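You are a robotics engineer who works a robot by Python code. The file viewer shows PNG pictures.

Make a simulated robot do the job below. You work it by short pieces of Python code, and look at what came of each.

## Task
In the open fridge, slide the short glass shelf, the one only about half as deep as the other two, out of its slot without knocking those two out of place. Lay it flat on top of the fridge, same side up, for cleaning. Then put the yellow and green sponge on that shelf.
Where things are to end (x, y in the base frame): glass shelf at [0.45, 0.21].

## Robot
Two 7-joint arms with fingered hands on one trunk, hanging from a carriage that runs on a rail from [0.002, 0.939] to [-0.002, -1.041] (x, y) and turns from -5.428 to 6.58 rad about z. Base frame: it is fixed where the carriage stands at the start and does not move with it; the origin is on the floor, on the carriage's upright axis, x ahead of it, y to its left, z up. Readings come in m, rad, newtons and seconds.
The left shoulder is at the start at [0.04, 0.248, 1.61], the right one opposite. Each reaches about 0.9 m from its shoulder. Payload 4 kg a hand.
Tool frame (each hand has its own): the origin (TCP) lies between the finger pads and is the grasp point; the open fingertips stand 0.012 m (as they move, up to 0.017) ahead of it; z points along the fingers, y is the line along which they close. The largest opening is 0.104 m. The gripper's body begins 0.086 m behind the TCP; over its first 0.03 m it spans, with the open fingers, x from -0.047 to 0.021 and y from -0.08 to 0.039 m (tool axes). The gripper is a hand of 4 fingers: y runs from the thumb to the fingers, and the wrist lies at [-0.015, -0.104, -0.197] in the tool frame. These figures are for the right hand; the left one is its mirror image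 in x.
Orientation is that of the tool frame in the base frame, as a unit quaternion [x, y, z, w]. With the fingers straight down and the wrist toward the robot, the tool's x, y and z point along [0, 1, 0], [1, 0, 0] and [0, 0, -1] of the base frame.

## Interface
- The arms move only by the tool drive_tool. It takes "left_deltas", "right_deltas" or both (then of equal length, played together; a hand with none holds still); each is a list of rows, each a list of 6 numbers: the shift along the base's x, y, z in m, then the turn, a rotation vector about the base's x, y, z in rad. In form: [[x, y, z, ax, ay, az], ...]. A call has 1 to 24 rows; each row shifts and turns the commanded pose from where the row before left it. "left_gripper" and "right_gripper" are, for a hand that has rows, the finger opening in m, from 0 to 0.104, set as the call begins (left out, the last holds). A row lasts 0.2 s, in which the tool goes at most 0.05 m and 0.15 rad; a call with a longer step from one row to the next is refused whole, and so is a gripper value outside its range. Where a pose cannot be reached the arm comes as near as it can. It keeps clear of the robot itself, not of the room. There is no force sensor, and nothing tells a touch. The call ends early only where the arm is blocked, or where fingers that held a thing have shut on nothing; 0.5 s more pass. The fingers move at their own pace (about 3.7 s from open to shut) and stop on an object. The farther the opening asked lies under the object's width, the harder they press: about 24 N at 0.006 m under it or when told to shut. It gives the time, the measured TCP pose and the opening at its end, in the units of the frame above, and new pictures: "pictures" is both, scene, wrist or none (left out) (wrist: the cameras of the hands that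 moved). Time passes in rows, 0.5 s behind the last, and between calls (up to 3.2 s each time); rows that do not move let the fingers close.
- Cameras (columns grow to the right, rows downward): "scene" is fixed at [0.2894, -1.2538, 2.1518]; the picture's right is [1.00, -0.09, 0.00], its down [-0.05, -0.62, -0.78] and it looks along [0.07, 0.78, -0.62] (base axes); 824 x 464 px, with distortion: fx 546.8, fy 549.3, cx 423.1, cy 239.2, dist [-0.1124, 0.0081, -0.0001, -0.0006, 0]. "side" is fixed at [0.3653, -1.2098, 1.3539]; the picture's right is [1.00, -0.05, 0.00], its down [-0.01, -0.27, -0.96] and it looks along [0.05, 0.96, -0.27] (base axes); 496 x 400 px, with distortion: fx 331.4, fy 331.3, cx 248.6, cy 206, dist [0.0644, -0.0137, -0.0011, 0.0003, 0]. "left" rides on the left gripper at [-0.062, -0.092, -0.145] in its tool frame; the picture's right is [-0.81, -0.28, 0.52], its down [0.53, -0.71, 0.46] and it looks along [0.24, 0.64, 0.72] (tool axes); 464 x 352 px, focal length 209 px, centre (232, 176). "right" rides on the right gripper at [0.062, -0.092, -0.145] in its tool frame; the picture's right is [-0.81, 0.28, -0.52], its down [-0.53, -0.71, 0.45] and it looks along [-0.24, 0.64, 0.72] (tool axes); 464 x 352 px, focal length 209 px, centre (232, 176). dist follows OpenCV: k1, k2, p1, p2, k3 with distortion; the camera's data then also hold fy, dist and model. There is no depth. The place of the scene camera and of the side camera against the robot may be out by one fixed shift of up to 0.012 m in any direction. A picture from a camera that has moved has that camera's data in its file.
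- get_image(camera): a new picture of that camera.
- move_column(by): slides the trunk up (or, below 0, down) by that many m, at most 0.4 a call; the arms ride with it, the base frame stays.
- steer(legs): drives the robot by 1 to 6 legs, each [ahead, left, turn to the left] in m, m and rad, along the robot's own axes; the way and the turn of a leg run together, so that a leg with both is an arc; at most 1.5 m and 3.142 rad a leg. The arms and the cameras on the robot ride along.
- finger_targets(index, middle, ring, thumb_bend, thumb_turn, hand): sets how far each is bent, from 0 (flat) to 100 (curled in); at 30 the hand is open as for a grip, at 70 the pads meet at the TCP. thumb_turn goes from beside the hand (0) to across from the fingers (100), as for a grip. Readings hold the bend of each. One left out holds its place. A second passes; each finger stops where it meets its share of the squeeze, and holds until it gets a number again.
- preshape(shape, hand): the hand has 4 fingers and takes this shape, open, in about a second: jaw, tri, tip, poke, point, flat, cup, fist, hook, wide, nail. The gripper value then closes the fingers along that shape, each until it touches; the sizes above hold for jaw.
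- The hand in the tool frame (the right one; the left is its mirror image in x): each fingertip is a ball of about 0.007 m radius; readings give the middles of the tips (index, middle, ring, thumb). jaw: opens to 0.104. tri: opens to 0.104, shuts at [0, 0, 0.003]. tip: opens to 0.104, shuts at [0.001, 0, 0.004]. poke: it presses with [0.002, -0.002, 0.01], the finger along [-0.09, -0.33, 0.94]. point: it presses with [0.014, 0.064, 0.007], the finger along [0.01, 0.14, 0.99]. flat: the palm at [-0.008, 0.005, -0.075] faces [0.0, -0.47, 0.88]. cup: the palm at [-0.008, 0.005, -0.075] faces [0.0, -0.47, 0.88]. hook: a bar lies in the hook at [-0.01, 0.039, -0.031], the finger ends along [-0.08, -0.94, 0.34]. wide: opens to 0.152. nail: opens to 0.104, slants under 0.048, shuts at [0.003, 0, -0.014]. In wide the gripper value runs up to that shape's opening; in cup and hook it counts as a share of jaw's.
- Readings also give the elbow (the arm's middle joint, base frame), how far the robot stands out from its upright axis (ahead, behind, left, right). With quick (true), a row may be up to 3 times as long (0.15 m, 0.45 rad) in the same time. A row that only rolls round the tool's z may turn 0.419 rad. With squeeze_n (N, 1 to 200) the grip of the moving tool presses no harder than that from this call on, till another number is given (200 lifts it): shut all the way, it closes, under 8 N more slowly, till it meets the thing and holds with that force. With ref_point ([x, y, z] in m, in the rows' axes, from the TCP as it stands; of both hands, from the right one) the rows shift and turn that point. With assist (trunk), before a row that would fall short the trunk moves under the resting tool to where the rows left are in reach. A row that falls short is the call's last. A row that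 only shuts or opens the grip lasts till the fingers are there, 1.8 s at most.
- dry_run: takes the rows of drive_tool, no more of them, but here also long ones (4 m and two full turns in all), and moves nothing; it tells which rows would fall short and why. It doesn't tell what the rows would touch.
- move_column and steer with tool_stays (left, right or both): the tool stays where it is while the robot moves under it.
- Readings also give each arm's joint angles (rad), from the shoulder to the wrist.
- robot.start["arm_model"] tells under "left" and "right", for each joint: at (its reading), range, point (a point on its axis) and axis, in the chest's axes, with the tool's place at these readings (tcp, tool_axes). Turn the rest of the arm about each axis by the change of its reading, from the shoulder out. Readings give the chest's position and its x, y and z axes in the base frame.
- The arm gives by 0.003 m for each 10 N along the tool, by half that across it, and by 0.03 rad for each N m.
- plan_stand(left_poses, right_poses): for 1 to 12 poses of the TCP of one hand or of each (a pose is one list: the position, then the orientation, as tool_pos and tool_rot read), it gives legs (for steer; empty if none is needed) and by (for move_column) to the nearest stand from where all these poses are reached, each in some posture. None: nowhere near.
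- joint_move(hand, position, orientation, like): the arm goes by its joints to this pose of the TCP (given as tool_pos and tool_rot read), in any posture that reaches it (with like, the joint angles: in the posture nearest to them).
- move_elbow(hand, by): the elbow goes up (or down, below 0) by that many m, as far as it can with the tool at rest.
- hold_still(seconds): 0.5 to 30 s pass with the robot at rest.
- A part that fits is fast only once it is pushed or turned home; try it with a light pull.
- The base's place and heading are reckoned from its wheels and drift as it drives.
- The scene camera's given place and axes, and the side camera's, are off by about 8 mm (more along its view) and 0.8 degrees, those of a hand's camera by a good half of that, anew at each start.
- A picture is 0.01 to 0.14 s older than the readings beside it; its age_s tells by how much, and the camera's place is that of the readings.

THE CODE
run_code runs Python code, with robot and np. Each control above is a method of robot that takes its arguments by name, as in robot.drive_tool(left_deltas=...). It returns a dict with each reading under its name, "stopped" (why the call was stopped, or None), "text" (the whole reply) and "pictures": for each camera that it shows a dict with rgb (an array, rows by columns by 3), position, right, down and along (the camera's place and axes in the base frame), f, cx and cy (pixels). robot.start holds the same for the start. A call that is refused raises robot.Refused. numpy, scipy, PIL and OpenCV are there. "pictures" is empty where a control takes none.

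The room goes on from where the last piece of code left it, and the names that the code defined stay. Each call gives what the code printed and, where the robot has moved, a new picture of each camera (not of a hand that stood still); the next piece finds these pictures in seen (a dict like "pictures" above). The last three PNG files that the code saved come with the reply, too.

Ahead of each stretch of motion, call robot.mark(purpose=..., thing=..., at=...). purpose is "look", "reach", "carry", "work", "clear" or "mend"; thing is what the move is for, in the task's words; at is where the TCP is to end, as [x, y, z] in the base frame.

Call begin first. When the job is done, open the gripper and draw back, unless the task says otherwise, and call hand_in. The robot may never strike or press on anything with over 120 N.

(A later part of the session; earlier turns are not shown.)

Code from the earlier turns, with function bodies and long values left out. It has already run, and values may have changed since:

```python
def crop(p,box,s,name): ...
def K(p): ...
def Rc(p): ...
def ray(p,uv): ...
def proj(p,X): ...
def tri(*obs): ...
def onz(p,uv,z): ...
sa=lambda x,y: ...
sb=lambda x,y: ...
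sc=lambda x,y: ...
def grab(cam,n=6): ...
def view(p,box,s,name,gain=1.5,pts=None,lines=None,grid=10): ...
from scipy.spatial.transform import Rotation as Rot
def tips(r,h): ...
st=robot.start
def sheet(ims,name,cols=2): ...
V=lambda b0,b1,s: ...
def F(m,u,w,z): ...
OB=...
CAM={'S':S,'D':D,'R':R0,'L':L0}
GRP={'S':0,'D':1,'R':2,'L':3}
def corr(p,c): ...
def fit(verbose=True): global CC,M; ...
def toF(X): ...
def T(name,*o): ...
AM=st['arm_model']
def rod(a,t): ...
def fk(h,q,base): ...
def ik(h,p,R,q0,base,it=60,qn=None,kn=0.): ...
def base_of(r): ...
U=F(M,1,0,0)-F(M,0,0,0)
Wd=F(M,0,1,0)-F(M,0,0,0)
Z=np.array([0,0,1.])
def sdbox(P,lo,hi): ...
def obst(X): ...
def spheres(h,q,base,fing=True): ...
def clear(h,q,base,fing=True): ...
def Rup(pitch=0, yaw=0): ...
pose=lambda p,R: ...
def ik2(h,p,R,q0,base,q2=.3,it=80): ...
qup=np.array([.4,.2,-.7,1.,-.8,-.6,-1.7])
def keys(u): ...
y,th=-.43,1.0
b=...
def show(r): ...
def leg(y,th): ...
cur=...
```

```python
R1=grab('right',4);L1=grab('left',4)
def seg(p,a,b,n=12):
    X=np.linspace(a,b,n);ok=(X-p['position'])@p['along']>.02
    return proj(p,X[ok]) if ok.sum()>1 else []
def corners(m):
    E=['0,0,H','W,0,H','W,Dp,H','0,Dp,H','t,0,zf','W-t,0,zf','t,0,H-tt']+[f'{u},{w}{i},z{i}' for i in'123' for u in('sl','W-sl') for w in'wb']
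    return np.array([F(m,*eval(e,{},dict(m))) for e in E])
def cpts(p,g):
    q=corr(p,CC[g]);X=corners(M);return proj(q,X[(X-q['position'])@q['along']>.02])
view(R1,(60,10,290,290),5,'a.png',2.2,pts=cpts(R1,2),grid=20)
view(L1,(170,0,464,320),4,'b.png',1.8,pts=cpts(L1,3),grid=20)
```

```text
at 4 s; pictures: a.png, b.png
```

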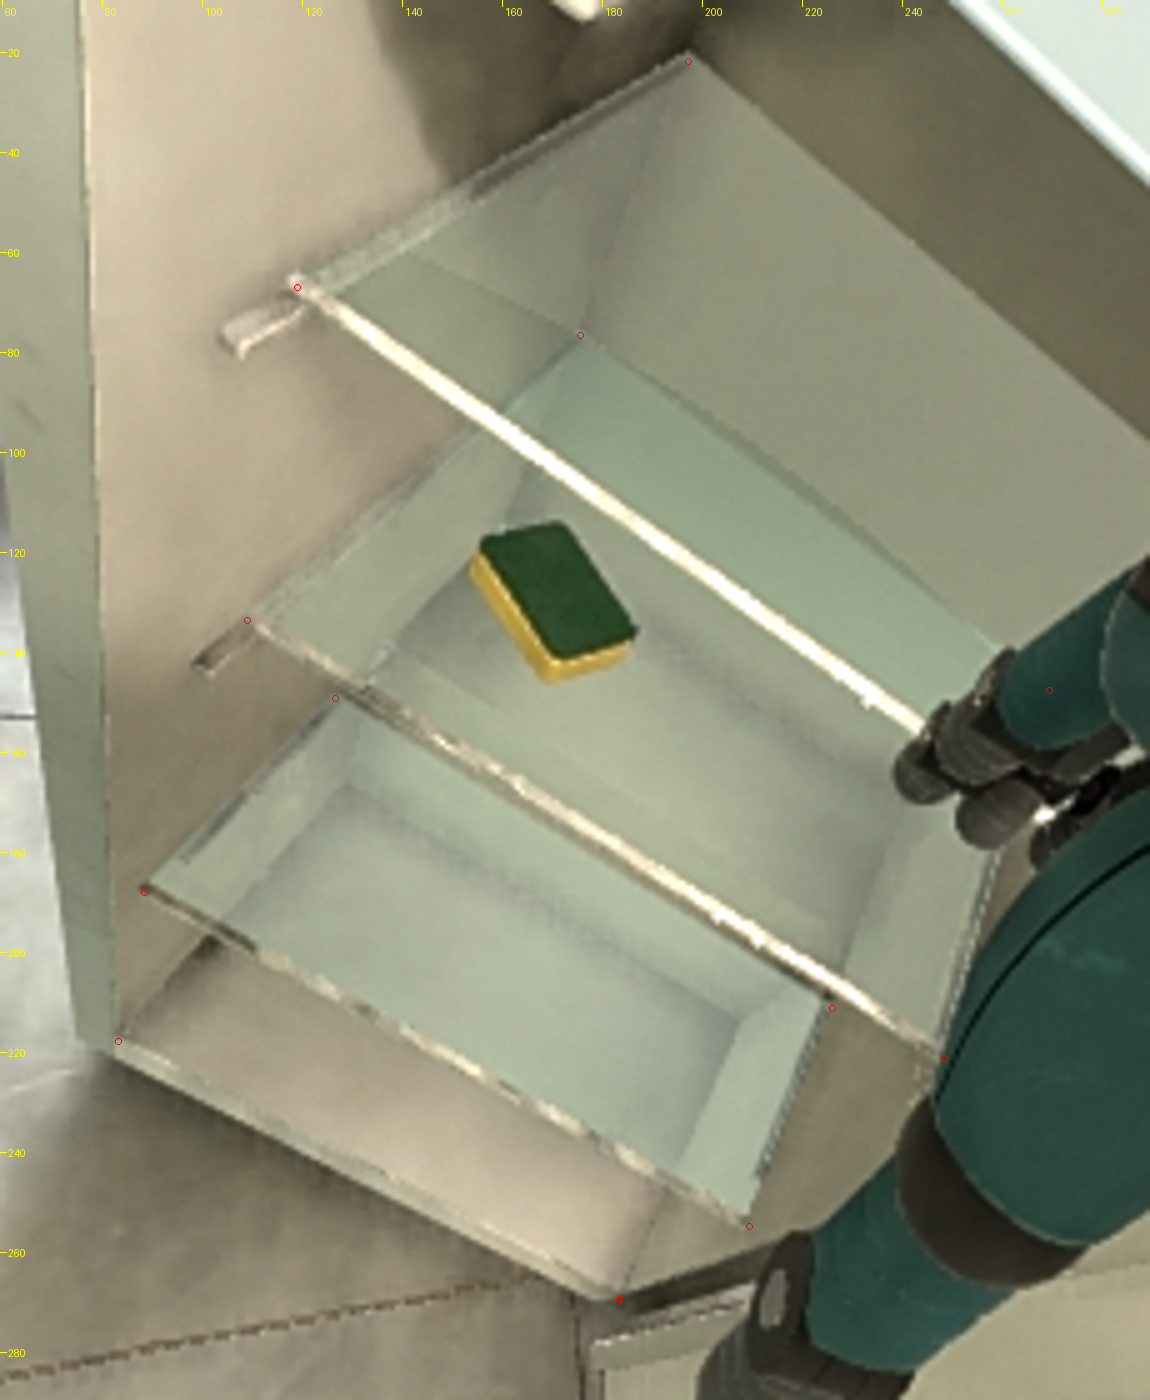

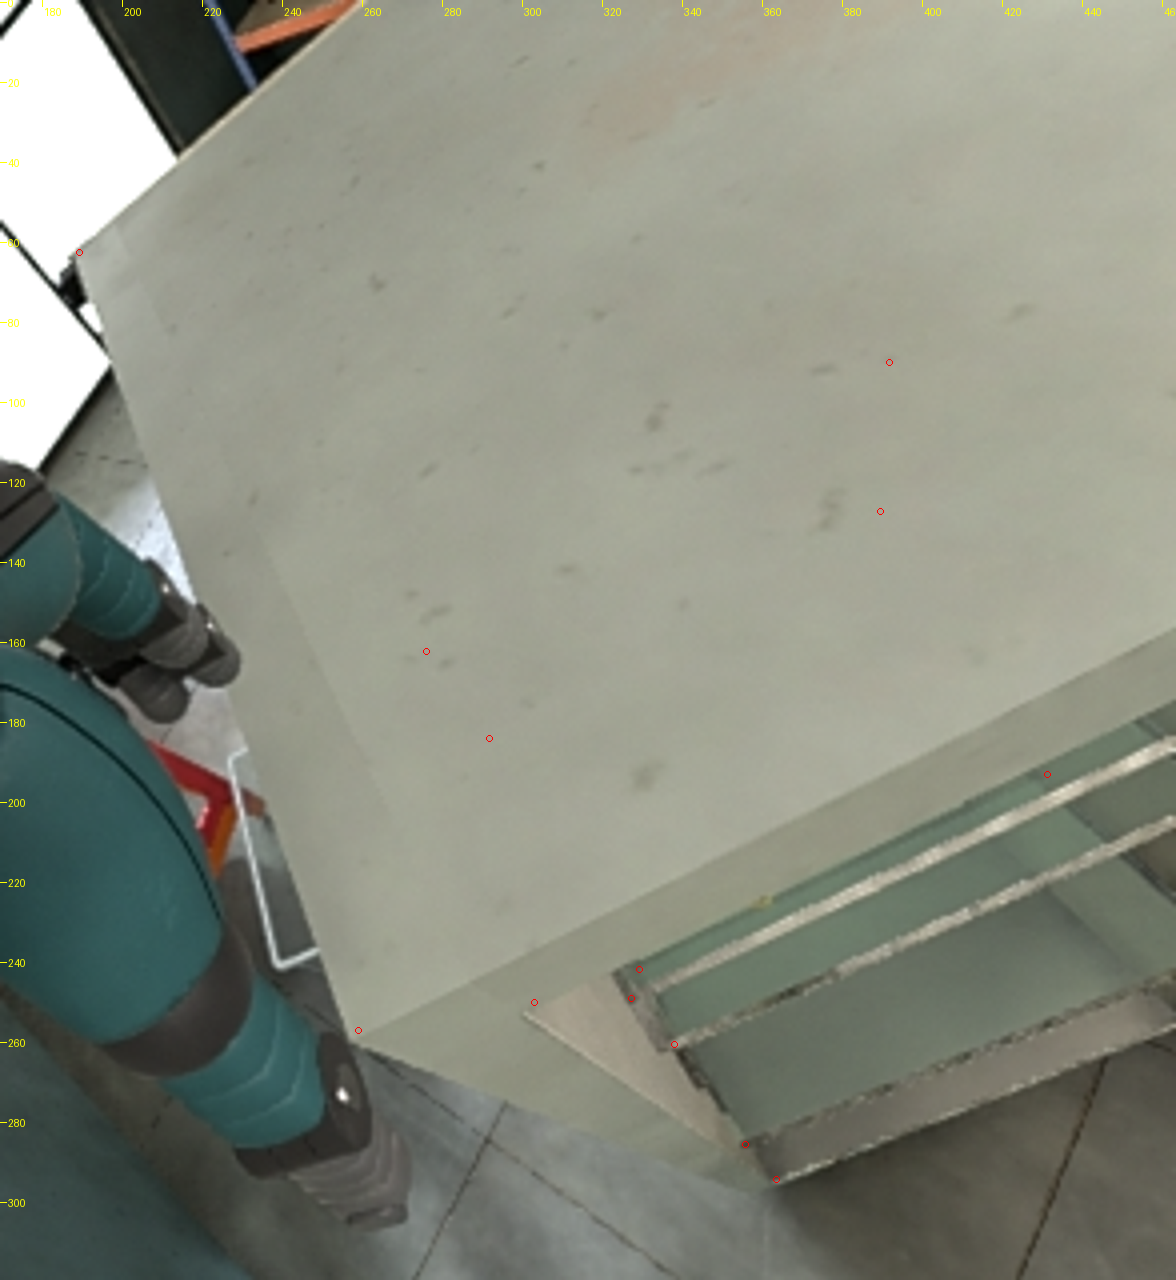

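```python
r2=V(60,10,5);l2=V(170,0,4)
CAM.update(R1=R1,L1=L1);GRP.update(R1=2,L1=3)
OB+=[('R1',r2(293,278),'sl,w1,z1',None,.8),('R1',r2(915,722),'.4,w1,z1',0,.6),('R1',r2(688,51),'sl,b1,z1',None,.8),('R1',r2(248,620),'sl,w2,z2',None,.8),('R1',r2(870,1007),'.45,w2,z2',0,.6),
('R1',r2(142,886),'sl,w3,z3',None,.7),('R1',r2(748,1221),'W-sl,w3,z3',None,.7),('R1',r2(825,997),'W-sl,b3,z3',None,1.2),('R1',r2(116,1040),'t,0,zf',None,1),('R1',r2(83,20),'t,0,.9',2,1),
('L1',l2(355,1042),'0,0,H',None,1),('L1',l2(76,252),'0,Dp,H',None,1),('L1',l2(523,1013),'t,0,H-tt',None,1),('L1',l2(1170,632),'.3,0,H',0,1),('L1',l2(1170,745),'.4,w1,z1',0,1),('L1',l2(1170,823),'.5,w2,z2',0,1),('L1',l2(1170,973),'.5,w3,z3',0,1),('L1',l2(745,1145),'sl,w3,z3',None,1),('L1',l2(777,1183),'t,0,zf',None,1)]
M0=dict(M);fit()
U=F(M,1,0,0)-F(M,0,0,0);Wd=F(M,0,1,0)-F(M,0,0,0)
def tool(h,r=None):
    r=r or cur;return np.array(r[h+'_tool_pos']),Rot.from_quat(r[h+'_tool_rot']).as_matrix()
def rows_of(path):
    return [[float(v) for v in np.r_[b[0]-a[0],Rot.from_matrix(b[1]@a[1].T).as_rotvec()]] for a,b in zip(path[:-1],path[1:])]
def check(h,path,base=None,fing=True,every=2):
    q=np.array(cur[h+'_joint angles']);base=base_of(cur) if base is None else base
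    rw=np.array(rows_of(path));print(h,len(rw),'max step',np.linalg.norm(rw[:,:3],axis=1).max().round(3),np.linalg.norm(rw[:,3:],axis=1).max().round(3))
    for i,(p,R) in enumerate(path):
        q,e=ik2(h,p,R,q,base)
        if i%every==0 or i==len(path)-1: print('  ',i,toF(p).round(3),q.round(2),round(e,3),clear(h,q,base,fing))
HA=np.array([0,.6015,.7989]);sm=lambda t:np.clip(t,0,1)**2*(3-2*np.clip(t,0,1))
def rollpath(R0_,R1_,roll,t):
    E=Rot.from_matrix(R1_@(R0_@rod(HA,roll)).T).as_rotvec()
    return Rot.from_rotvec(E*t).as_matrix()@R0_@rod(HA,roll*t)
def bez(P,t):
    P=[np.array(p,float) for p in P]
    while len(P)>1: P=[a*(1-t)+b*t for a,b in zip(P[:-1],P[1:])]
    return P[0]
paths={}
for h,u,sg in(('left',.18,-1),('right',.38,1)):
    p0,Ra=tool(h);Rb=Rup(.05);wr=np.array([-.015*sg,-.104,-.197]);a=p0+Ra@wr;b=F(M,u,-.07,1.08)+Rb@wr
    ctrl=[a,a-.14*Wd,b-.05*Wd+.1*Z,b] if h=='left' else [a,b]
    paths[h]=[]
    for t in np.linspace(0,1,25):
        R=rollpath(Ra,Rb,-sg*np.pi,t);paths[h].append((bez(ctrl,t)-R@wr,R))
    check(h,paths[h])
print(robot.dry_run(left_deltas=rows_of(paths['left']),right_deltas=rows_of(paths['right']))['text'])
```

```text
{'ox': (np.float64(0.122), np.float64(0.0014)), 'oy': (np.float64(0.2318), np.float64(0.0019)), 'yaw': (np.float64(-0.6023), np.float64(0.003)), 'W': (np.float64(0.5606), np.float64(0.0021)), 'Dp': (np.float64(0.5587), np.float64(0.0044)), 'H': (np.float64(1.3001), np.float64(0.0013)), 't': (np.float64(0.0367), np.float64(0.0015)), 'tt': (np.float64(0.0451), np.float64(0.0015)), 'zf': (np.float64(0.097), np.float64(0.0061)), 'zb': (np.float64(0.0276), np.float64(0.0063)), 'z1': (np.float64(0.807), np.float64(0.0023)), 'z2': (np.float64(0.5868), np.float64(0.0033)), 'z3': (np.float64(0.3535), np.float64(0.0044)),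 'w1': (np.float64(0.098), np.float64(0.002)), 'w2': (np.float64(0.098), np.float64(0.0021)), 'w3': (np.float64(0.0256), np.float64(0.0021)), 'b1': (np.float64(0.4854), np.float64(0.0067)), 'b2': (np.float64(0.4861), np.float64(0.0045)), 'b3': (np.float64(0.2323), np.float64(0.003)), 'sl': (np.float64(0.0382), np.float64(0.0016)), 'zz': (np.float64(1.0337), np.float64(0.0024)), 'wz': (np.float64(0.076), np.float64(0.0032))}
[[-0.0046  0.0079 -0.0005  0.0111 -0.0123  0.0036]
 [-0.0022  0.0071 -0.0002 -0.0004  0.0065 -0.0151]
 [-0.0012  0.0011  0.0006  0.0066  0.0052  0.0033]
 [ 0.0002  0.0021  0.0015  0.0006 -0.0008 -0.0017]] 26.482533024459677
('S', 'W-sl,w3,z3', array([3.5, 1.5]))
('D', 'sl,w1,z1', array([-3.7, -0.7]))
('D', '.4,0,zf', array([-1.6]))
left 24 max step 0.02 0.132
   0 [0.018 0.021 1.37 ] [ 0.64  0.3  -0.22  1.67  0.3  -1.59  0.24] 0.0 (0.058, 'L', 'f')
   2 [ 0.012 -0.01   1.366] [ 0.54  0.31 -0.19  1.81  0.27 -1.61 -0.01] 0.0 (0.053, 'L', 'f')
   4 [ 0.012 -0.037  1.352] [ 0.43  0.3  -0.19  1.93  0.24 -1.6  -0.25] 0.0 (0.038, 'top', 'f')
   6 [ 0.018 -0.06   1.332] [ 0.32  0.3  -0.21  2.02  0.19 -1.55 -0.47] 0.0 (0.017, 'top', 'f')
   8 [ 0.029 -0.078  1.306] [ 0.21  0.3  -0.26  2.08  0.12 -1.47 -0.68] 0.0 (0.013, 'top', 'f')
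   10 [ 0.045 -0.091  1.277] [ 0.11  0.3  -0.32  2.1   0.03 -1.37 -0.88] 0.001 (0.028, 'top', 'f')
   12 [ 0.063 -0.1    1.246] [ 0.03  0.3  -0.4   2.08 -0.08 -1.26 -1.07] 0.001 (0.046, 'top', 'f')
   14 [ 0.084 -0.105  1.213] [-0.02  0.29 -0.48  2.02 -0.19 -1.14 -1.23] 0.0 (0.076, 'top', 'f')
   16 [ 0.107 -0.106  1.181] [-0.04  0.29 -0.56  1.93 -0.31 -1.03 -1.38] 0.0 (0.11, 'L', 'th')
   18 [ 0.129 -0.103  1.151] [-0.03  0.28 -0.64  1.81 -0.43 -0.94 -1.5 ] 0.0 (0.11, 'top', 'th')
   20 [ 0.15  -0.096  1.123] [ 0.01  0.27 -0.72  1.67 -0.53 -0.87 -1.61] 0.0 (0.113, 'top', 'th')
   22 [ 0.167 -0.085  1.099] [ 0.07  0.25 -0.79  1.53 -0.63 -0.81 -1.71] 0.0 (0.117, 'top', 'th')
   24 [ 0.18 -0.07  1.08] [ 0.14  0.23 -0.85  1.38 -0.71 -0.76 -1.83] 0.0 (0.12, 'frz', 'f')
right 24 max step 0.008 0.131
   0 [ 0.3   -0.159  0.98 ] [ 0.22  0.21 -0.96  1.33 -0.29 -0.94  1.13] 0.0 (0.125, 'door', 'up')
   2 [ 0.314 -0.156  0.981] [ 0.21  0.21 -0.94  1.33 -0.32 -0.92  0.87] 0.0 (0.125, 'door', 'up')
   4 [ 0.328 -0.152  0.984] [ 0.2   0.21 -0.93  1.34 -0.36 -0.9   0.62] 0.0 (0.126, 'door', 'up')
   6 [ 0.342 -0.145  0.989] [ 0.19  0.22 -0.91  1.35 -0.39 -0.89  0.37] 0.0 (0.126, 'door', 'up')
   8 [ 0.355 -0.137  0.995] [ 0.17  0.22 -0.9   1.36 -0.43 -0.87  0.11] 0.0 (0.126, 'door', 'up')
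   10 [ 0.366 -0.128  1.003] [ 0.16  0.23 -0.88  1.37 -0.46 -0.85 -0.14] 0.0 (0.126, 'door', 'up')
   12 [ 0.375 -0.118  1.013] [ 0.15  0.23 -0.87  1.38 -0.49 -0.84 -0.39] 0.0 (0.125, 'door', 'th')
   14 [ 0.382 -0.108  1.024] [ 0.14  0.23 -0.85  1.38 -0.53 -0.82 -0.64] 0.0 (0.112, 'door', 'th')
   16 [ 0.386 -0.098  1.036] [ 0.13  0.24 -0.84  1.39 -0.57 -0.8  -0.88] 0.0 (0.105, 'door', 'th')
   18 [ 0.388 -0.089  1.048] [ 0.12  0.24 -0.82  1.4  -0.6  -0.79 -1.13] 0.0 (0.103, 'door', 'th')
   20 [ 0.387 -0.081  1.06 ] [ 0.11  0.24 -0.81  1.41 -0.64 -0.77 -1.37] 0.0 (0.108, 'door', 'th')
   22 [ 0.384 -0.075  1.071] [ 0.09  0.25 -0.79  1.41 -0.68 -0.75 -1.62] 0.0 (0.119, 'door', 'th')
   24 [ 0.38 -0.07  1.08] [ 0.08  0.25 -0.78  1.42 -0.72 -0.74 -1.86] 0.0 (0.12, 'frz', 'f')
every row is in reach
left fingertips at the last pose, as now bent (base frame): [[0.229, 0.08, 1.022], [0.243, 0.071, 1.021], [0.255, 0.058, 1.02], [0.23, 0.071, 1.139]]
right fingertips at the last pose, as now bent (base frame): [[0.404, -0.04, 1.023], [0.39, -0.029, 1.022], [0.374, -0.023, 1.022], [0.395, -0.042, 1.14]]
at 4 s; pictures: scene, side
```

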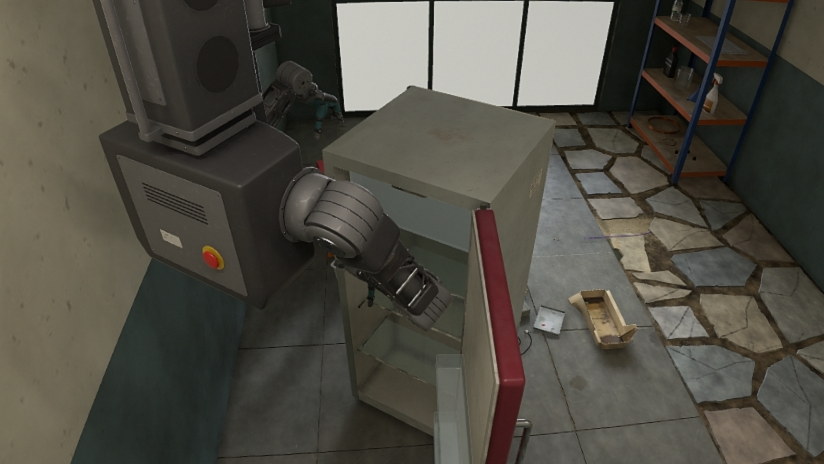

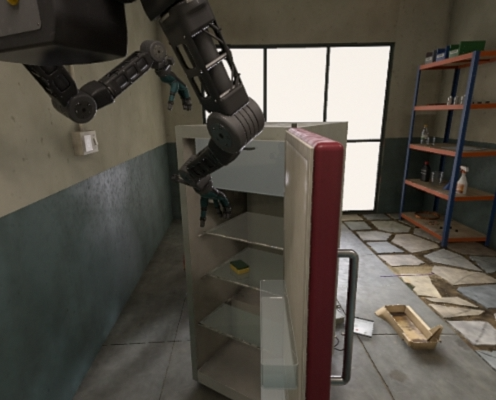

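```python
h,u,sg='left',.18,-1
p0,Ra=tool(h);Rb=Rup(.05);wr=np.array([-.015*sg,-.104,-.197]);a=p0+Ra@wr;b=F(M,u,-.07,1.08)+Rb@wr
ctrl=[a,a-.17*Wd+.05*Z,b-.06*Wd+.14*Z,b];paths[h]=[]
for t in np.linspace(0,1,25):
    R=rollpath(Ra,Rb,-sg*np.pi,t);paths[h].append((bez(ctrl,t)-R@wr,R))
check(h,paths[h])
def go(paths,i0=0,i1=None,**kw):
    global cur
    a={h+'_deltas':rows_of(p)[i0:i1] for h,p in paths.items()}
    cur=robot.drive_tool(**a,**kw);show(cur);return cur['stopped'] is None
robot.mark(purpose='reach',thing='short glass shelf',at=[float(v) for v in F(M,.38,.08,.353)])
if go(paths,0,12,left_gripper=.06,right_gripper=.06) and cur['left_elbow'][0]>-.35 and cur['right_elbow'][0]<.39:
    go(paths,12,24)
```

```text
left 24 max step 0.021 0.132
   0 [0.018 0.021 1.37 ] [ 0.64  0.3  -0.22  1.67  0.3  -1.59  0.24] 0.0 (0.058, 'L', 'f')
   2 [ 0.012 -0.017  1.377] [ 0.54  0.31 -0.18  1.84  0.28 -1.65 -0.01] 0.0 (0.064, 'top', 'f')
   4 [ 0.012 -0.048  1.372] [ 0.45  0.3  -0.18  1.98  0.25 -1.66 -0.25] 0.0 (0.058, 'top', 'f')
   6 [ 0.018 -0.074  1.358] [ 0.34  0.3  -0.2   2.09  0.2  -1.64 -0.47] 0.0 (0.047, 'top', 'f')
   8 [ 0.029 -0.093  1.337] [ 0.23  0.3  -0.24  2.17  0.13 -1.58 -0.69] 0.0 (0.046, 'top', 'f')
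   10 [ 0.045 -0.107  1.31 ] [ 0.12  0.3  -0.31  2.2   0.04 -1.48 -0.89] 0.0 (0.046, 'top', 'f')
   12 [ 0.063 -0.115  1.279] [ 0.03  0.3  -0.38  2.19 -0.07 -1.36 -1.09] 0.001 (0.061, 'top', 'f')
   14 [ 0.084 -0.119  1.245] [-0.04  0.29 -0.47  2.13 -0.18 -1.23 -1.26] 0.0 (0.075, 'top', 'f')
   16 [ 0.107 -0.117  1.21 ] [-0.06  0.29 -0.55  2.03 -0.3  -1.11 -1.41] 0.0 (0.1, 'top', 'f')
   18 [ 0.129 -0.112  1.175] [-0.06  0.28 -0.62  1.9  -0.41 -1.   -1.54] 0.0 (0.111, 'top', 'th')
   20 [ 0.15  -0.102  1.14 ] [-0.01  0.27 -0.7   1.74 -0.52 -0.91 -1.65] 0.0 (0.108, 'top', 'th')
   22 [ 0.167 -0.088  1.108] [ 0.05  0.26 -0.78  1.57 -0.62 -0.83 -1.74] 0.0 (0.112, 'top', 'th')
   24 [ 0.18 -0.07  1.08] [ 0.14  0.23 -0.85  1.38 -0.71 -0.76 -1.83] 0.0 (0.12, 'frz', 'f')
t 6.8 stopped None base [-0.0011 -0.4335  1.6106  0.9834] [-0.0063, -0.4363, 0.987] [-0.732, 0.031]
left F [ 0.0631 -0.1165  1.2805] y [ 0.796  0.443 -0.412] z [-0.605  0.578 -0.548] open 0.0592 
   q [0.347, 0.731, -0.78, 2.19, 0.112, -1.346, -0.59] elb [-0.2927, -0.0604, 1.3747] (0.061, 'top', 'f')
right F [ 0.3763 -0.117   1.0133] y [-0.8    0.434 -0.414] z [ 0.6    0.581 -0.55 ] open 0.0586 
   q [0.785, 0.379, -1.812, 1.374, -0.129, -1.023, 0.3] elb [0.4232, -0.409, 1.3862] (0.056, 'door', 'up')
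at 7 s; pictures: scene, right, left, side
```

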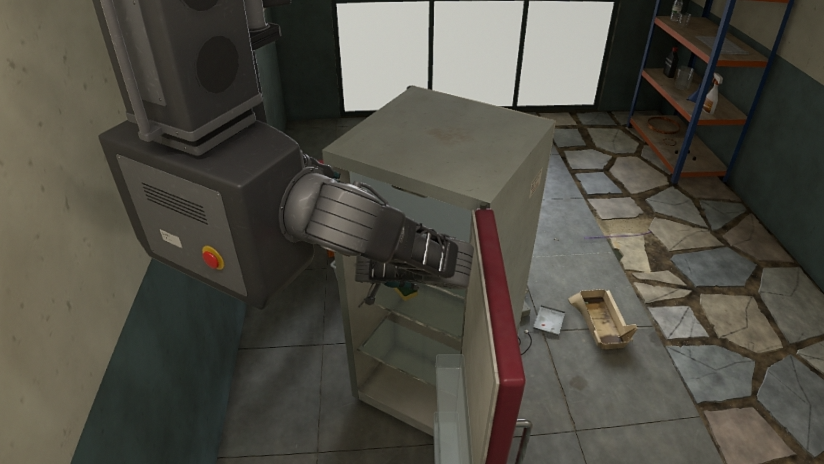

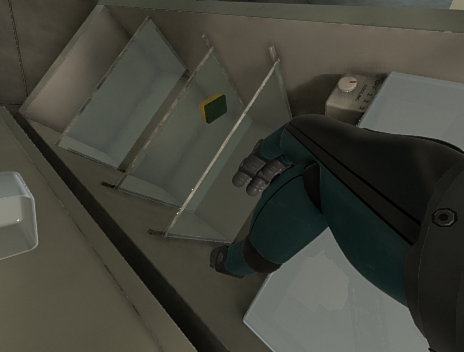

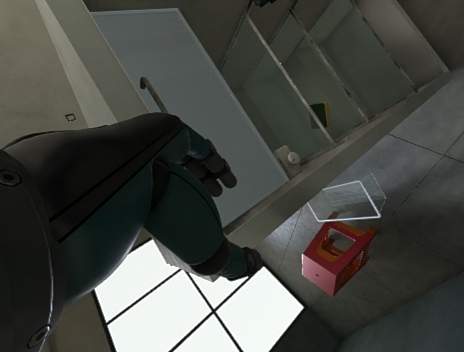

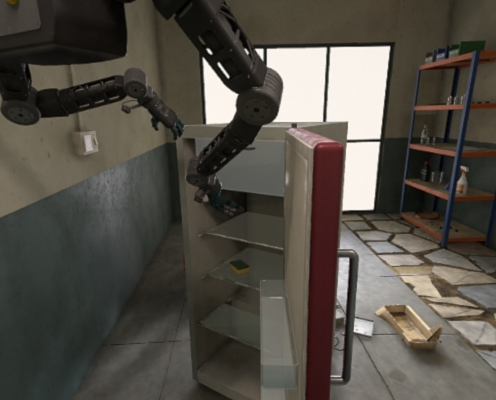

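```python
R2=grab('right',4);L2=grab('left',4)
def sim(h,path,q,base,sub=2,Wt=None):
    q=np.array(q,float);out=[q.copy()];rg=np.array(AM[h]['range']);Wi=np.diag(np.ones(7) if Wt is None else Wt)
    for a,b in zip(path[:-1],path[1:]):
        for s in range(1,sub+1):
            t=s/sub;p=a[0]*(1-t)+b[0]*t;R=Rot.from_rotvec(t*Rot.from_matrix(b[1]@a[1].T).as_rotvec()).as_matrix()@a[1]
            for k in range(3):
                x,Rx,pts,axs=fk(h,q,base);e=np.r_[p-x,.3*Rot.from_matrix(R@Rx.T).as_rotvec()]
                J=np.vstack([np.cross(axs,x-pts).T,.3*axs.T]);q=np.clip(q+Wi@J.T@np.linalg.solve(J@Wi@J.T+1e-5*np.eye(6),e),rg[:,0]+.02,rg[:,1]-.02)
        out.append(q.copy())
    return np.array(out)
for h in paths:
    Q=sim(h,paths[h],st[h+'_joint angles'],base_of(cur));print(h,Q[12],cur[h+'_joint angles'],Q[24])
view(R2,(0,0,300,250),4,'a.png',2.2,pts=cpts(R2,2),grid=20)
```

```text
left [ 0.3463  0.7285 -0.7738  2.1855  0.1199 -1.346  -0.5975] [0.347, 0.731, -0.78, 2.19, 0.112, -1.346, -0.59] [ 0.5614  0.406  -1.4964  1.381  -0.464  -0.9854 -1.3879]
right [ 0.7898  0.376  -1.8202  1.3732 -0.1287 -1.022   0.3049] [0.785, 0.379, -1.812, 1.374, -0.129, -1.023, 0.3] [ 1.1184  0.2626 -2.3378  1.4173 -0.0739 -1.1384 -0.7936]
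at 7 s; pictures: a.png
```

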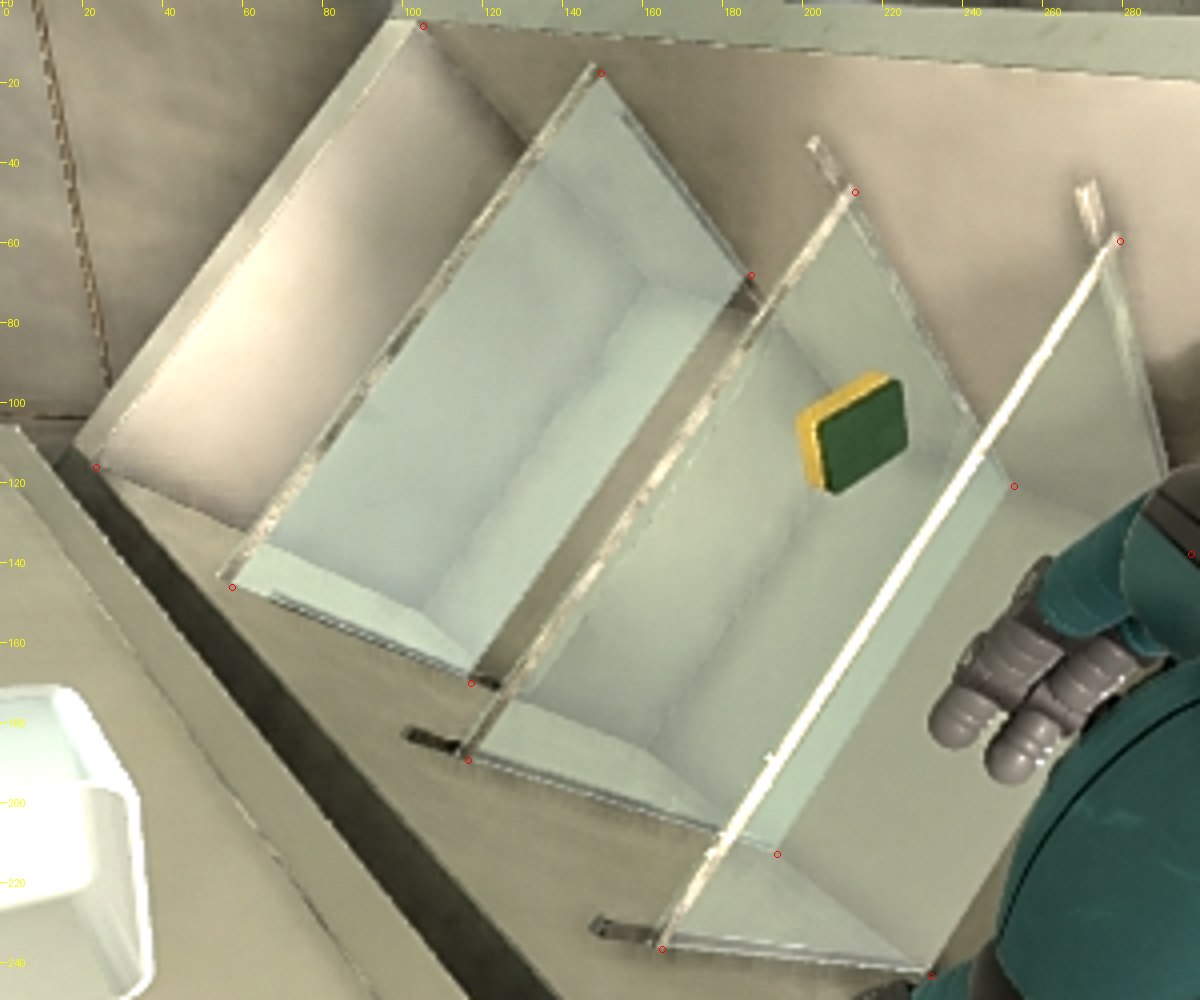

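```python
r3=V(0,0,4);CAM.update(R2=R2);GRP.update(R2=2)
OB+=[('R2',r3(596,66),'sl,w3,z3',None,.7),('R2',r3(222,580),'W-sl,w3,z3',None,.7),('R2',r3(746,276),'sl,b3,z3',None,.7),('R2',r3(466,677),'W-sl,b3,z3',None,.7),('R2',r3(850,188),'sl,w2,z2',None,.7),('R2',r3(459,753),'W-sl,w2,z2',None,.7),('R2',r3(1116,235),'sl,w1,z1',None,.7),('R2',r3(655,942),'W-sl,w1,z1',None,.7)]
OB=[o for o in OB if not(o[0]=='S' and o[2]=='W-sl,w3,z3') and not(o[0]=='D' and o[2]=='sl,w1,z1')]
M0=dict(M);fit();U=F(M,1,0,0)-F(M,0,0,0);Wd=F(M,0,1,0)-F(M,0,0,0)
def line(a,b,n):
    rv=Rot.from_matrix(b[1]@a[1].T).as_rotvec()
    return [(a[0]*(1-t)+b[0]*t,Rot.from_rotvec(rv*t).as_matrix()@a[1]) for t in np.linspace(0,1,n+1)]
def margin(h,q):
    rg=np.array(AM[h]['range']);return round(float(min((q-rg[:,0]).min(),(rg[:,1]-q).min())),2)
B=base_of(cur);Bz=lambda z:np.array([B[0],B[1],z,B[3]])
def whole(h,u,q,pit=.05,vb=False):
    R=Rup(pit);log=[]
    def col(q,z0,z1,n): log.append((n,min(clear(h,q,Bz(z),False) for z in np.linspace(z0,z1,16)),margin(h,q),round(abs(q[5]),2),q))
    def mv(q,ps,z,n):
        pa=[ps[0]]
        for a,b in zip(ps[:-1],ps[1:]): pa+=line(a,b,6)[1:]
        Q=sim(h,pa,q,Bz(z));log.append((n,min(clear(h,k,Bz(z),False) for k in Q),min(margin(h,k) for k in Q),round(np.abs(Q[:,5]).min(),2),Q[-1]));return Q[-1]
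    col(q,1.61,.885,'down')
    q=mv(q,[(F(M,u,-.07,.353),R),(F(M,u,.08,.353),R)],.885,'in')
    q=mv(q,[(F(M,u,.08,.353),R),(F(M,u,-.18,.357),R),(F(M,u-.07,-.185,.357),R)],.885,'out')
    col(q,.885,1.635,'up')
    q=mv(q,[(F(M,u-.07,-.185,1.107),R),(F(M,u-.04,-.185,1.34),R)],1.635,'lift')
    q=mv(q,[(F(M,u-.04,-.185,1.34),R),(F(M,u,-.02,1.33),R),(F(M,u,-.02,1.305),R)],1.635,'set')
    q=mv(q,[(F(M,u,-.02,1.305),R),(F(M,u,-.11,1.305),R),(F(M,u,-.07,1.34),Rup(-.5))],1.635,'back')
    q=mv(q,[(F(M,u,-.07,1.34),Rup(-.5)),(F(M,u,.07,1.34),Rup(-.5))],1.635,'push')
    if vb:
        for l in log: print('   ',l[:4],l[4].round(2))
    return min((l[1],l[0]) for l in log),min(l[2] for l in log),min(l[3] for l in log)
cand={}
for h,u in(('left',.18),('right',.38)):
    for q2 in(-.1,0,.1,.2,.3,.4):
        q,e=ik2(h,F(M,u,-.07,1.08),Rup(.05),qup,B,q2=q2);cand[h,q2]=q;print(h,q2,q.round(2),whole(h,u,q,vb=q2==.1))
```

```text
{'ox': (np.float64(0.1225), np.float64(0.0011)), 'oy': (np.float64(0.2311), np.float64(0.0018)), 'yaw': (np.float64(-0.6051), np.float64(0.0027)), 'W': (np.float64(0.5601), np.float64(0.0021)), 'Dp': (np.float64(0.5579), np.float64(0.0045)), 'H': (np.float64(1.3), np.float64(0.0013)), 't': (np.float64(0.0368), np.float64(0.0014)), 'tt': (np.float64(0.0449), np.float64(0.0016)), 'zf': (np.float64(0.0914), np.float64(0.0057)), 'zb': (np.float64(0.0218), np.float64(0.0058)), 'z1': (np.float64(0.8058), np.float64(0.0021)), 'z2': (np.float64(0.5844), np.float64(0.0032)), 'z3': (np.float64(0.3507), np.float64(0.0041)), 'w1': (np.float64(0.0973), np.float64(0.0019)), 'w2': (np.float64(0.0976), np.float64(0.002)), 'w3': (np.float64(0.0244), np.float64(0.0018)), 'b1': (np.float64(0.483), np.float64(0.0062)), 'b2': (np.float64(0.486), np.float64(0.0043)), 'b3': (np.float64(0.2317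), np.float64(0.0027)), 'sl': (np.float64(0.0386), np.float64(0.0015)), 'zz': (np.float64(1.033), np.float64(0.0023)), 'wz': (np.float64(0.0755), np.float64(0.0032))}
[[-0.0083  0.0028 -0.0024  0.0146 -0.0143  0.0023]
 [-0.005   0.0043 -0.0039  0.0026  0.0042 -0.0141]
 [-0.0011  0.0027  0.0009  0.0089  0.0043  0.0029]
 [ 0.0004  0.0017  0.0004  0.0001 -0.0027 -0.0031]] 26.74340125965925
('D', '.4,0,zf', array([-1.8]))
('R', 'kn', array([ 0.2, -1.8]))
('R', 'kn', array([ 0.1, -1.7]))
left -0.1 [-0.1  -0.1  -0.36  1.38 -0.82 -0.48 -2.3 ] (((0.049, 'top', 'palm'), 'push'), 0.07, np.float64(0.34))
left 0 [-0.06 -0.01 -0.47  1.38 -0.81 -0.55 -2.18] (((0.049, 'top', 'palm'), 'push'), 0.12, np.float64(0.38))
    ('down', (0.189, 'wall', 'up'), 0.48, np.float64(0.62)) [-0.01  0.08 -0.59  1.38 -0.79 -0.62 -2.06]
    ('in', (0.079, 'L', 'cam'), 0.31, np.float64(0.42)) [ 0.48 -0.1  -0.53  0.7  -0.82 -0.42 -1.94]
    ('out', (0.078, 'wall', 'up'), 0.31, np.float64(0.42)) [-0.35  0.29 -0.53  1.73 -0.85 -0.59 -1.98]
    ('up', (0.078, 'wall', 'up'), 0.69, np.float64(0.59)) [-0.35  0.29 -0.53  1.73 -0.85 -0.59 -1.98]
    ('lift', (0.058, 'wall', 'up'), 0.12, np.float64(0.59)) [-0.28  0.33 -0.61  2.39 -0.51 -1.19 -2.44]
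    ('set', (0.081, 'wall', 'up'), 0.12, np.float64(1.08)) [ 0.15  0.12 -0.57  1.83 -0.37 -1.08 -2.49]
    ('back', (0.084, 'top', 'palm'), 0.16, np.float64(1.08)) [ 0.31 -0.06 -0.45  1.93 -0.1  -1.84 -2.74]
    ('push', (0.049, 'top', 'palm'), 0.16, np.float64(1.62)) [ 0.66 -0.13 -0.35  1.36 -0.03 -1.62 -2.79]
left 0.1 [-0.01  0.08 -0.59  1.38 -0.79 -0.62 -2.06] (((0.049, 'top', 'palm'), 'push'), 0.12, np.float64(0.42))
left 0.2 [ 0.06  0.16 -0.71  1.38 -0.76 -0.69 -1.94] (((0.047, 'wall', 'up'), 'lift'), 0.12, np.float64(0.46))
left 0.3 [ 0.14  0.23 -0.85  1.38 -0.71 -0.75 -1.83] (((0.042, 'wall', 'up'), 'lift'), 0.12, np.float64(0.49))
left 0.4 [ 0.22  0.3  -0.99  1.38 -0.66 -0.81 -1.73] (((0.043, 'wall', 'up'), 'lift'), 0.12, np.float64(0.52))
right -0.1 [-0.13 -0.1  -0.31  1.42 -0.8  -0.47 -2.34] (((0.017, 'bin1', 'cam'), 'in'), 0.02, np.float64(0.35))
right 0 [-0.09 -0.01 -0.41  1.42 -0.8  -0.54 -2.2 ] (((0.017, 'bin1', 'cam'), 'in'), 0.02, np.float64(0.39))
    ('down', (0.051, 'bin1', 'cam'), 0.48, np.float64(0.61)) [-0.05  0.08 -0.53  1.42 -0.79 -0.61 -2.08]
    ('in', (0.017, 'bin1', 'cam'), 0.35, np.float64(0.43)) [ 0.43 -0.06 -0.47  0.79 -0.77 -0.43 -2.02]
    ('out', (0.02, 'bin1', 'cam'), 0.35, np.float64(0.43)) [-0.31 -0.02 -0.61  1.56 -1.12 -0.68 -1.93]
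    ('up', (0.136, 'bin2', 'up'), 0.39, np.float64(0.68)) [-0.31 -0.02 -0.61  1.56 -1.12 -0.68 -1.93]
    ('lift', (0.239, 'door', 'cam'), 0.23, np.float64(0.68)) [-0.36  0.01 -0.67  2.28 -0.74 -1.14 -2.57]
    ('set', (0.084, 'top', 'palm'), 0.23, np.float64(1.02)) [ 0.03 -0.02 -0.41  1.87 -0.41 -1.02 -2.67]
    ('back', (0.084, 'top', 'palm'), 0.09, np.float64(1.02)) [ 0.22 -0.19 -0.31  1.97 -0.26 -1.83 -2.91]
    ('push', (0.049, 'top', 'palm'), 0.08, np.float64(1.63)) [ 0.6  -0.21 -0.17  1.41 -0.18 -1.63 -2.93]
right 0.1 [-0.05  0.08 -0.53  1.42 -0.79 -0.61 -2.08] (((0.017, 'bin1', 'cam'), 'in'), 0.08, np.float64(0.43))
right 0.2 [ 0.01  0.17 -0.65  1.42 -0.76 -0.67 -1.97] (((0.017, 'bin1', 'cam'), 'in'), 0.16, np.float64(0.47))
right 0.3 [ 0.08  0.25 -0.78  1.42 -0.72 -0.74 -1.86] (((0.017, 'bin1', 'cam'), 'in'), 0.15, np.float64(0.5))
right 0.4 [ 0.16  0.32 -0.91  1.42 -0.68 -0.8  -1.75] (((0.017, 'bin1', 'cam'), 'in'), 0.16, np.float64(0.54))
at 7 s; pictures: none, as the robot has not moved
```

```python
UU={'left':.185,'right':.358};goal={};ok=True
for h,q2 in(('right',.25),('left',.1)):
    q,e=ik2(h,F(M,UU[h],-.07,1.078),Rup(.05),qup,B,q2=q2);goal[h]=q
    c=min(clear(h,k,B) for k in np.linspace(cur[h+'_joint angles'],q,20));print(h,q.round(2),whole(h,UU[h],q),c);ok&=c[0]>.035
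if ok:
    for h in('right','left'):
        ps=pose(F(M,UU[h],-.07,1.078),Rup(.05))
        cur=robot.joint_move(hand=h,position=ps[:3],orientation=ps[3:],like=[float(v) for v in goal[h]])
        if cur['stopped']: break
    show(cur)
```

```text
right [ 0.1   0.2  -0.79  1.38 -0.76 -0.75 -1.84] (((0.038, 'bin1', 'cam'), 'in'), 0.15, np.float64(0.51)) (0.055, 'door', 'up')
left [ 0.01  0.07 -0.61  1.37 -0.8  -0.63 -2.03] (((0.049, 'top', 'palm'), 'push'), 0.13, np.float64(0.43)) (0.025, 'top', 'f')
at 7 s; pictures: none, as the robot has not moved
```

```python
for h in('right','left'):
    ps=pose(F(M,UU[h],-.075,1.078),Rup(.05))
    cur=robot.joint_move(hand=h,position=ps[:3],orientation=ps[3:],like=[float(v) for v in goal[h]])
    if cur['stopped']: break
show(cur)
for h in UU: print(min(clear(h,cur[h+'_joint angles'],Bz(z)) for z in np.linspace(1.61,.88,30)))
```

```text
t 12.3 stopped None base [-0.001  -0.4335  1.6103  0.9834] [-0.0063, -0.4363, 0.987] [-0.732, 0.031]
left F [ 0.186  -0.0749  1.0793] y [ 0.     0.051 -0.999] z [-0.003  0.999  0.051] open 0.059 
   q [0.007, 0.096, -0.635, 1.382, -0.799, -0.651, -2.004] elb [-0.1817, -0.2331, 1.2883] (0.126, 'frz', 'f')
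right F [ 0.3573 -0.0757  1.0775] y [-0.003  0.048 -0.999] z [0.001 0.999 0.048] open 0.0586 
   q [0.093, 0.211, -0.808, 1.395, -0.75, -0.768, -1.831] elb [0.2941, -0.5225, 1.2894] (0.126, 'frz', 'f')
(0.126, 'frz', 'f')
(0.058, 'bin2', 'up')
at 12 s; pictures: scene, right, left, side
```

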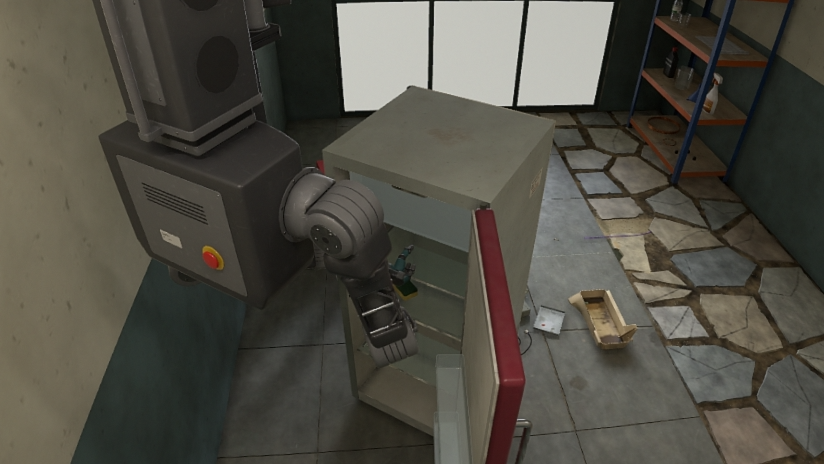

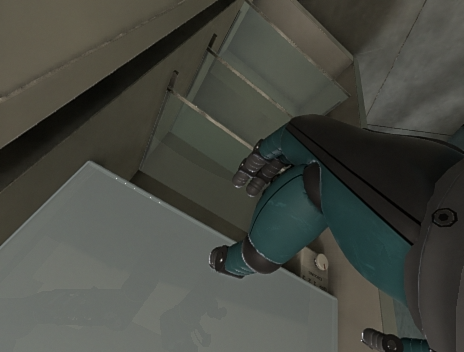

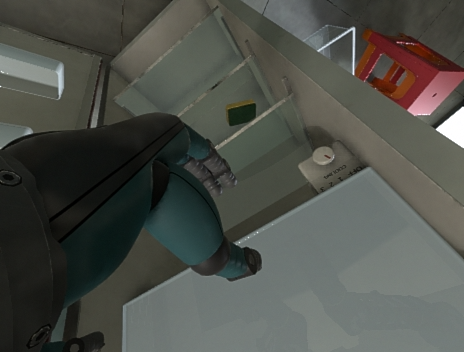

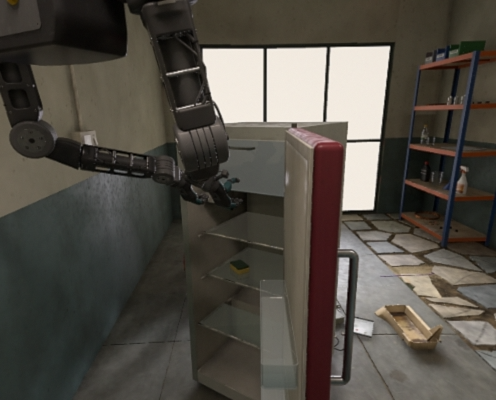

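```python
cur=robot.move_column(by=-.4);show(cur)
R3=grab('right',4);L3=grab('left',4)
view(R3,(0,0,464,352),3,'a.png',2.0,pts=cpts(R3,2),grid=20)
view(L3,(0,0,464,352),3,'b.png',2.0,pts=cpts(L3,3),grid=20)
```

```text
t 17.5 stopped None base [-0.001  -0.4334  1.2096  0.9834] [-0.0063, -0.4363, 0.987] [-0.332, 0.431]
left F [ 0.1854 -0.0753  0.6788] y [-0.     0.047 -0.999] z [-0.005  0.999  0.047] open 0.059 
   q [0.005, 0.094, -0.632, 1.386, -0.798, -0.649, -2.009] elb [-0.1811, -0.2339, 0.8835] (0.147, 'L', 'f')
right F [ 0.3594 -0.0746  0.6791] y [-0.004  0.046 -0.999] z [-0.     0.999  0.046] open 0.0586 
   q [0.093, 0.213, -0.806, 1.398, -0.747, -0.77, -1.834] elb [0.294, -0.523, 0.892] (0.071, 'bin2', 'cam')
at 18 s; pictures: scene, right, left, side, a.png, b.png
```

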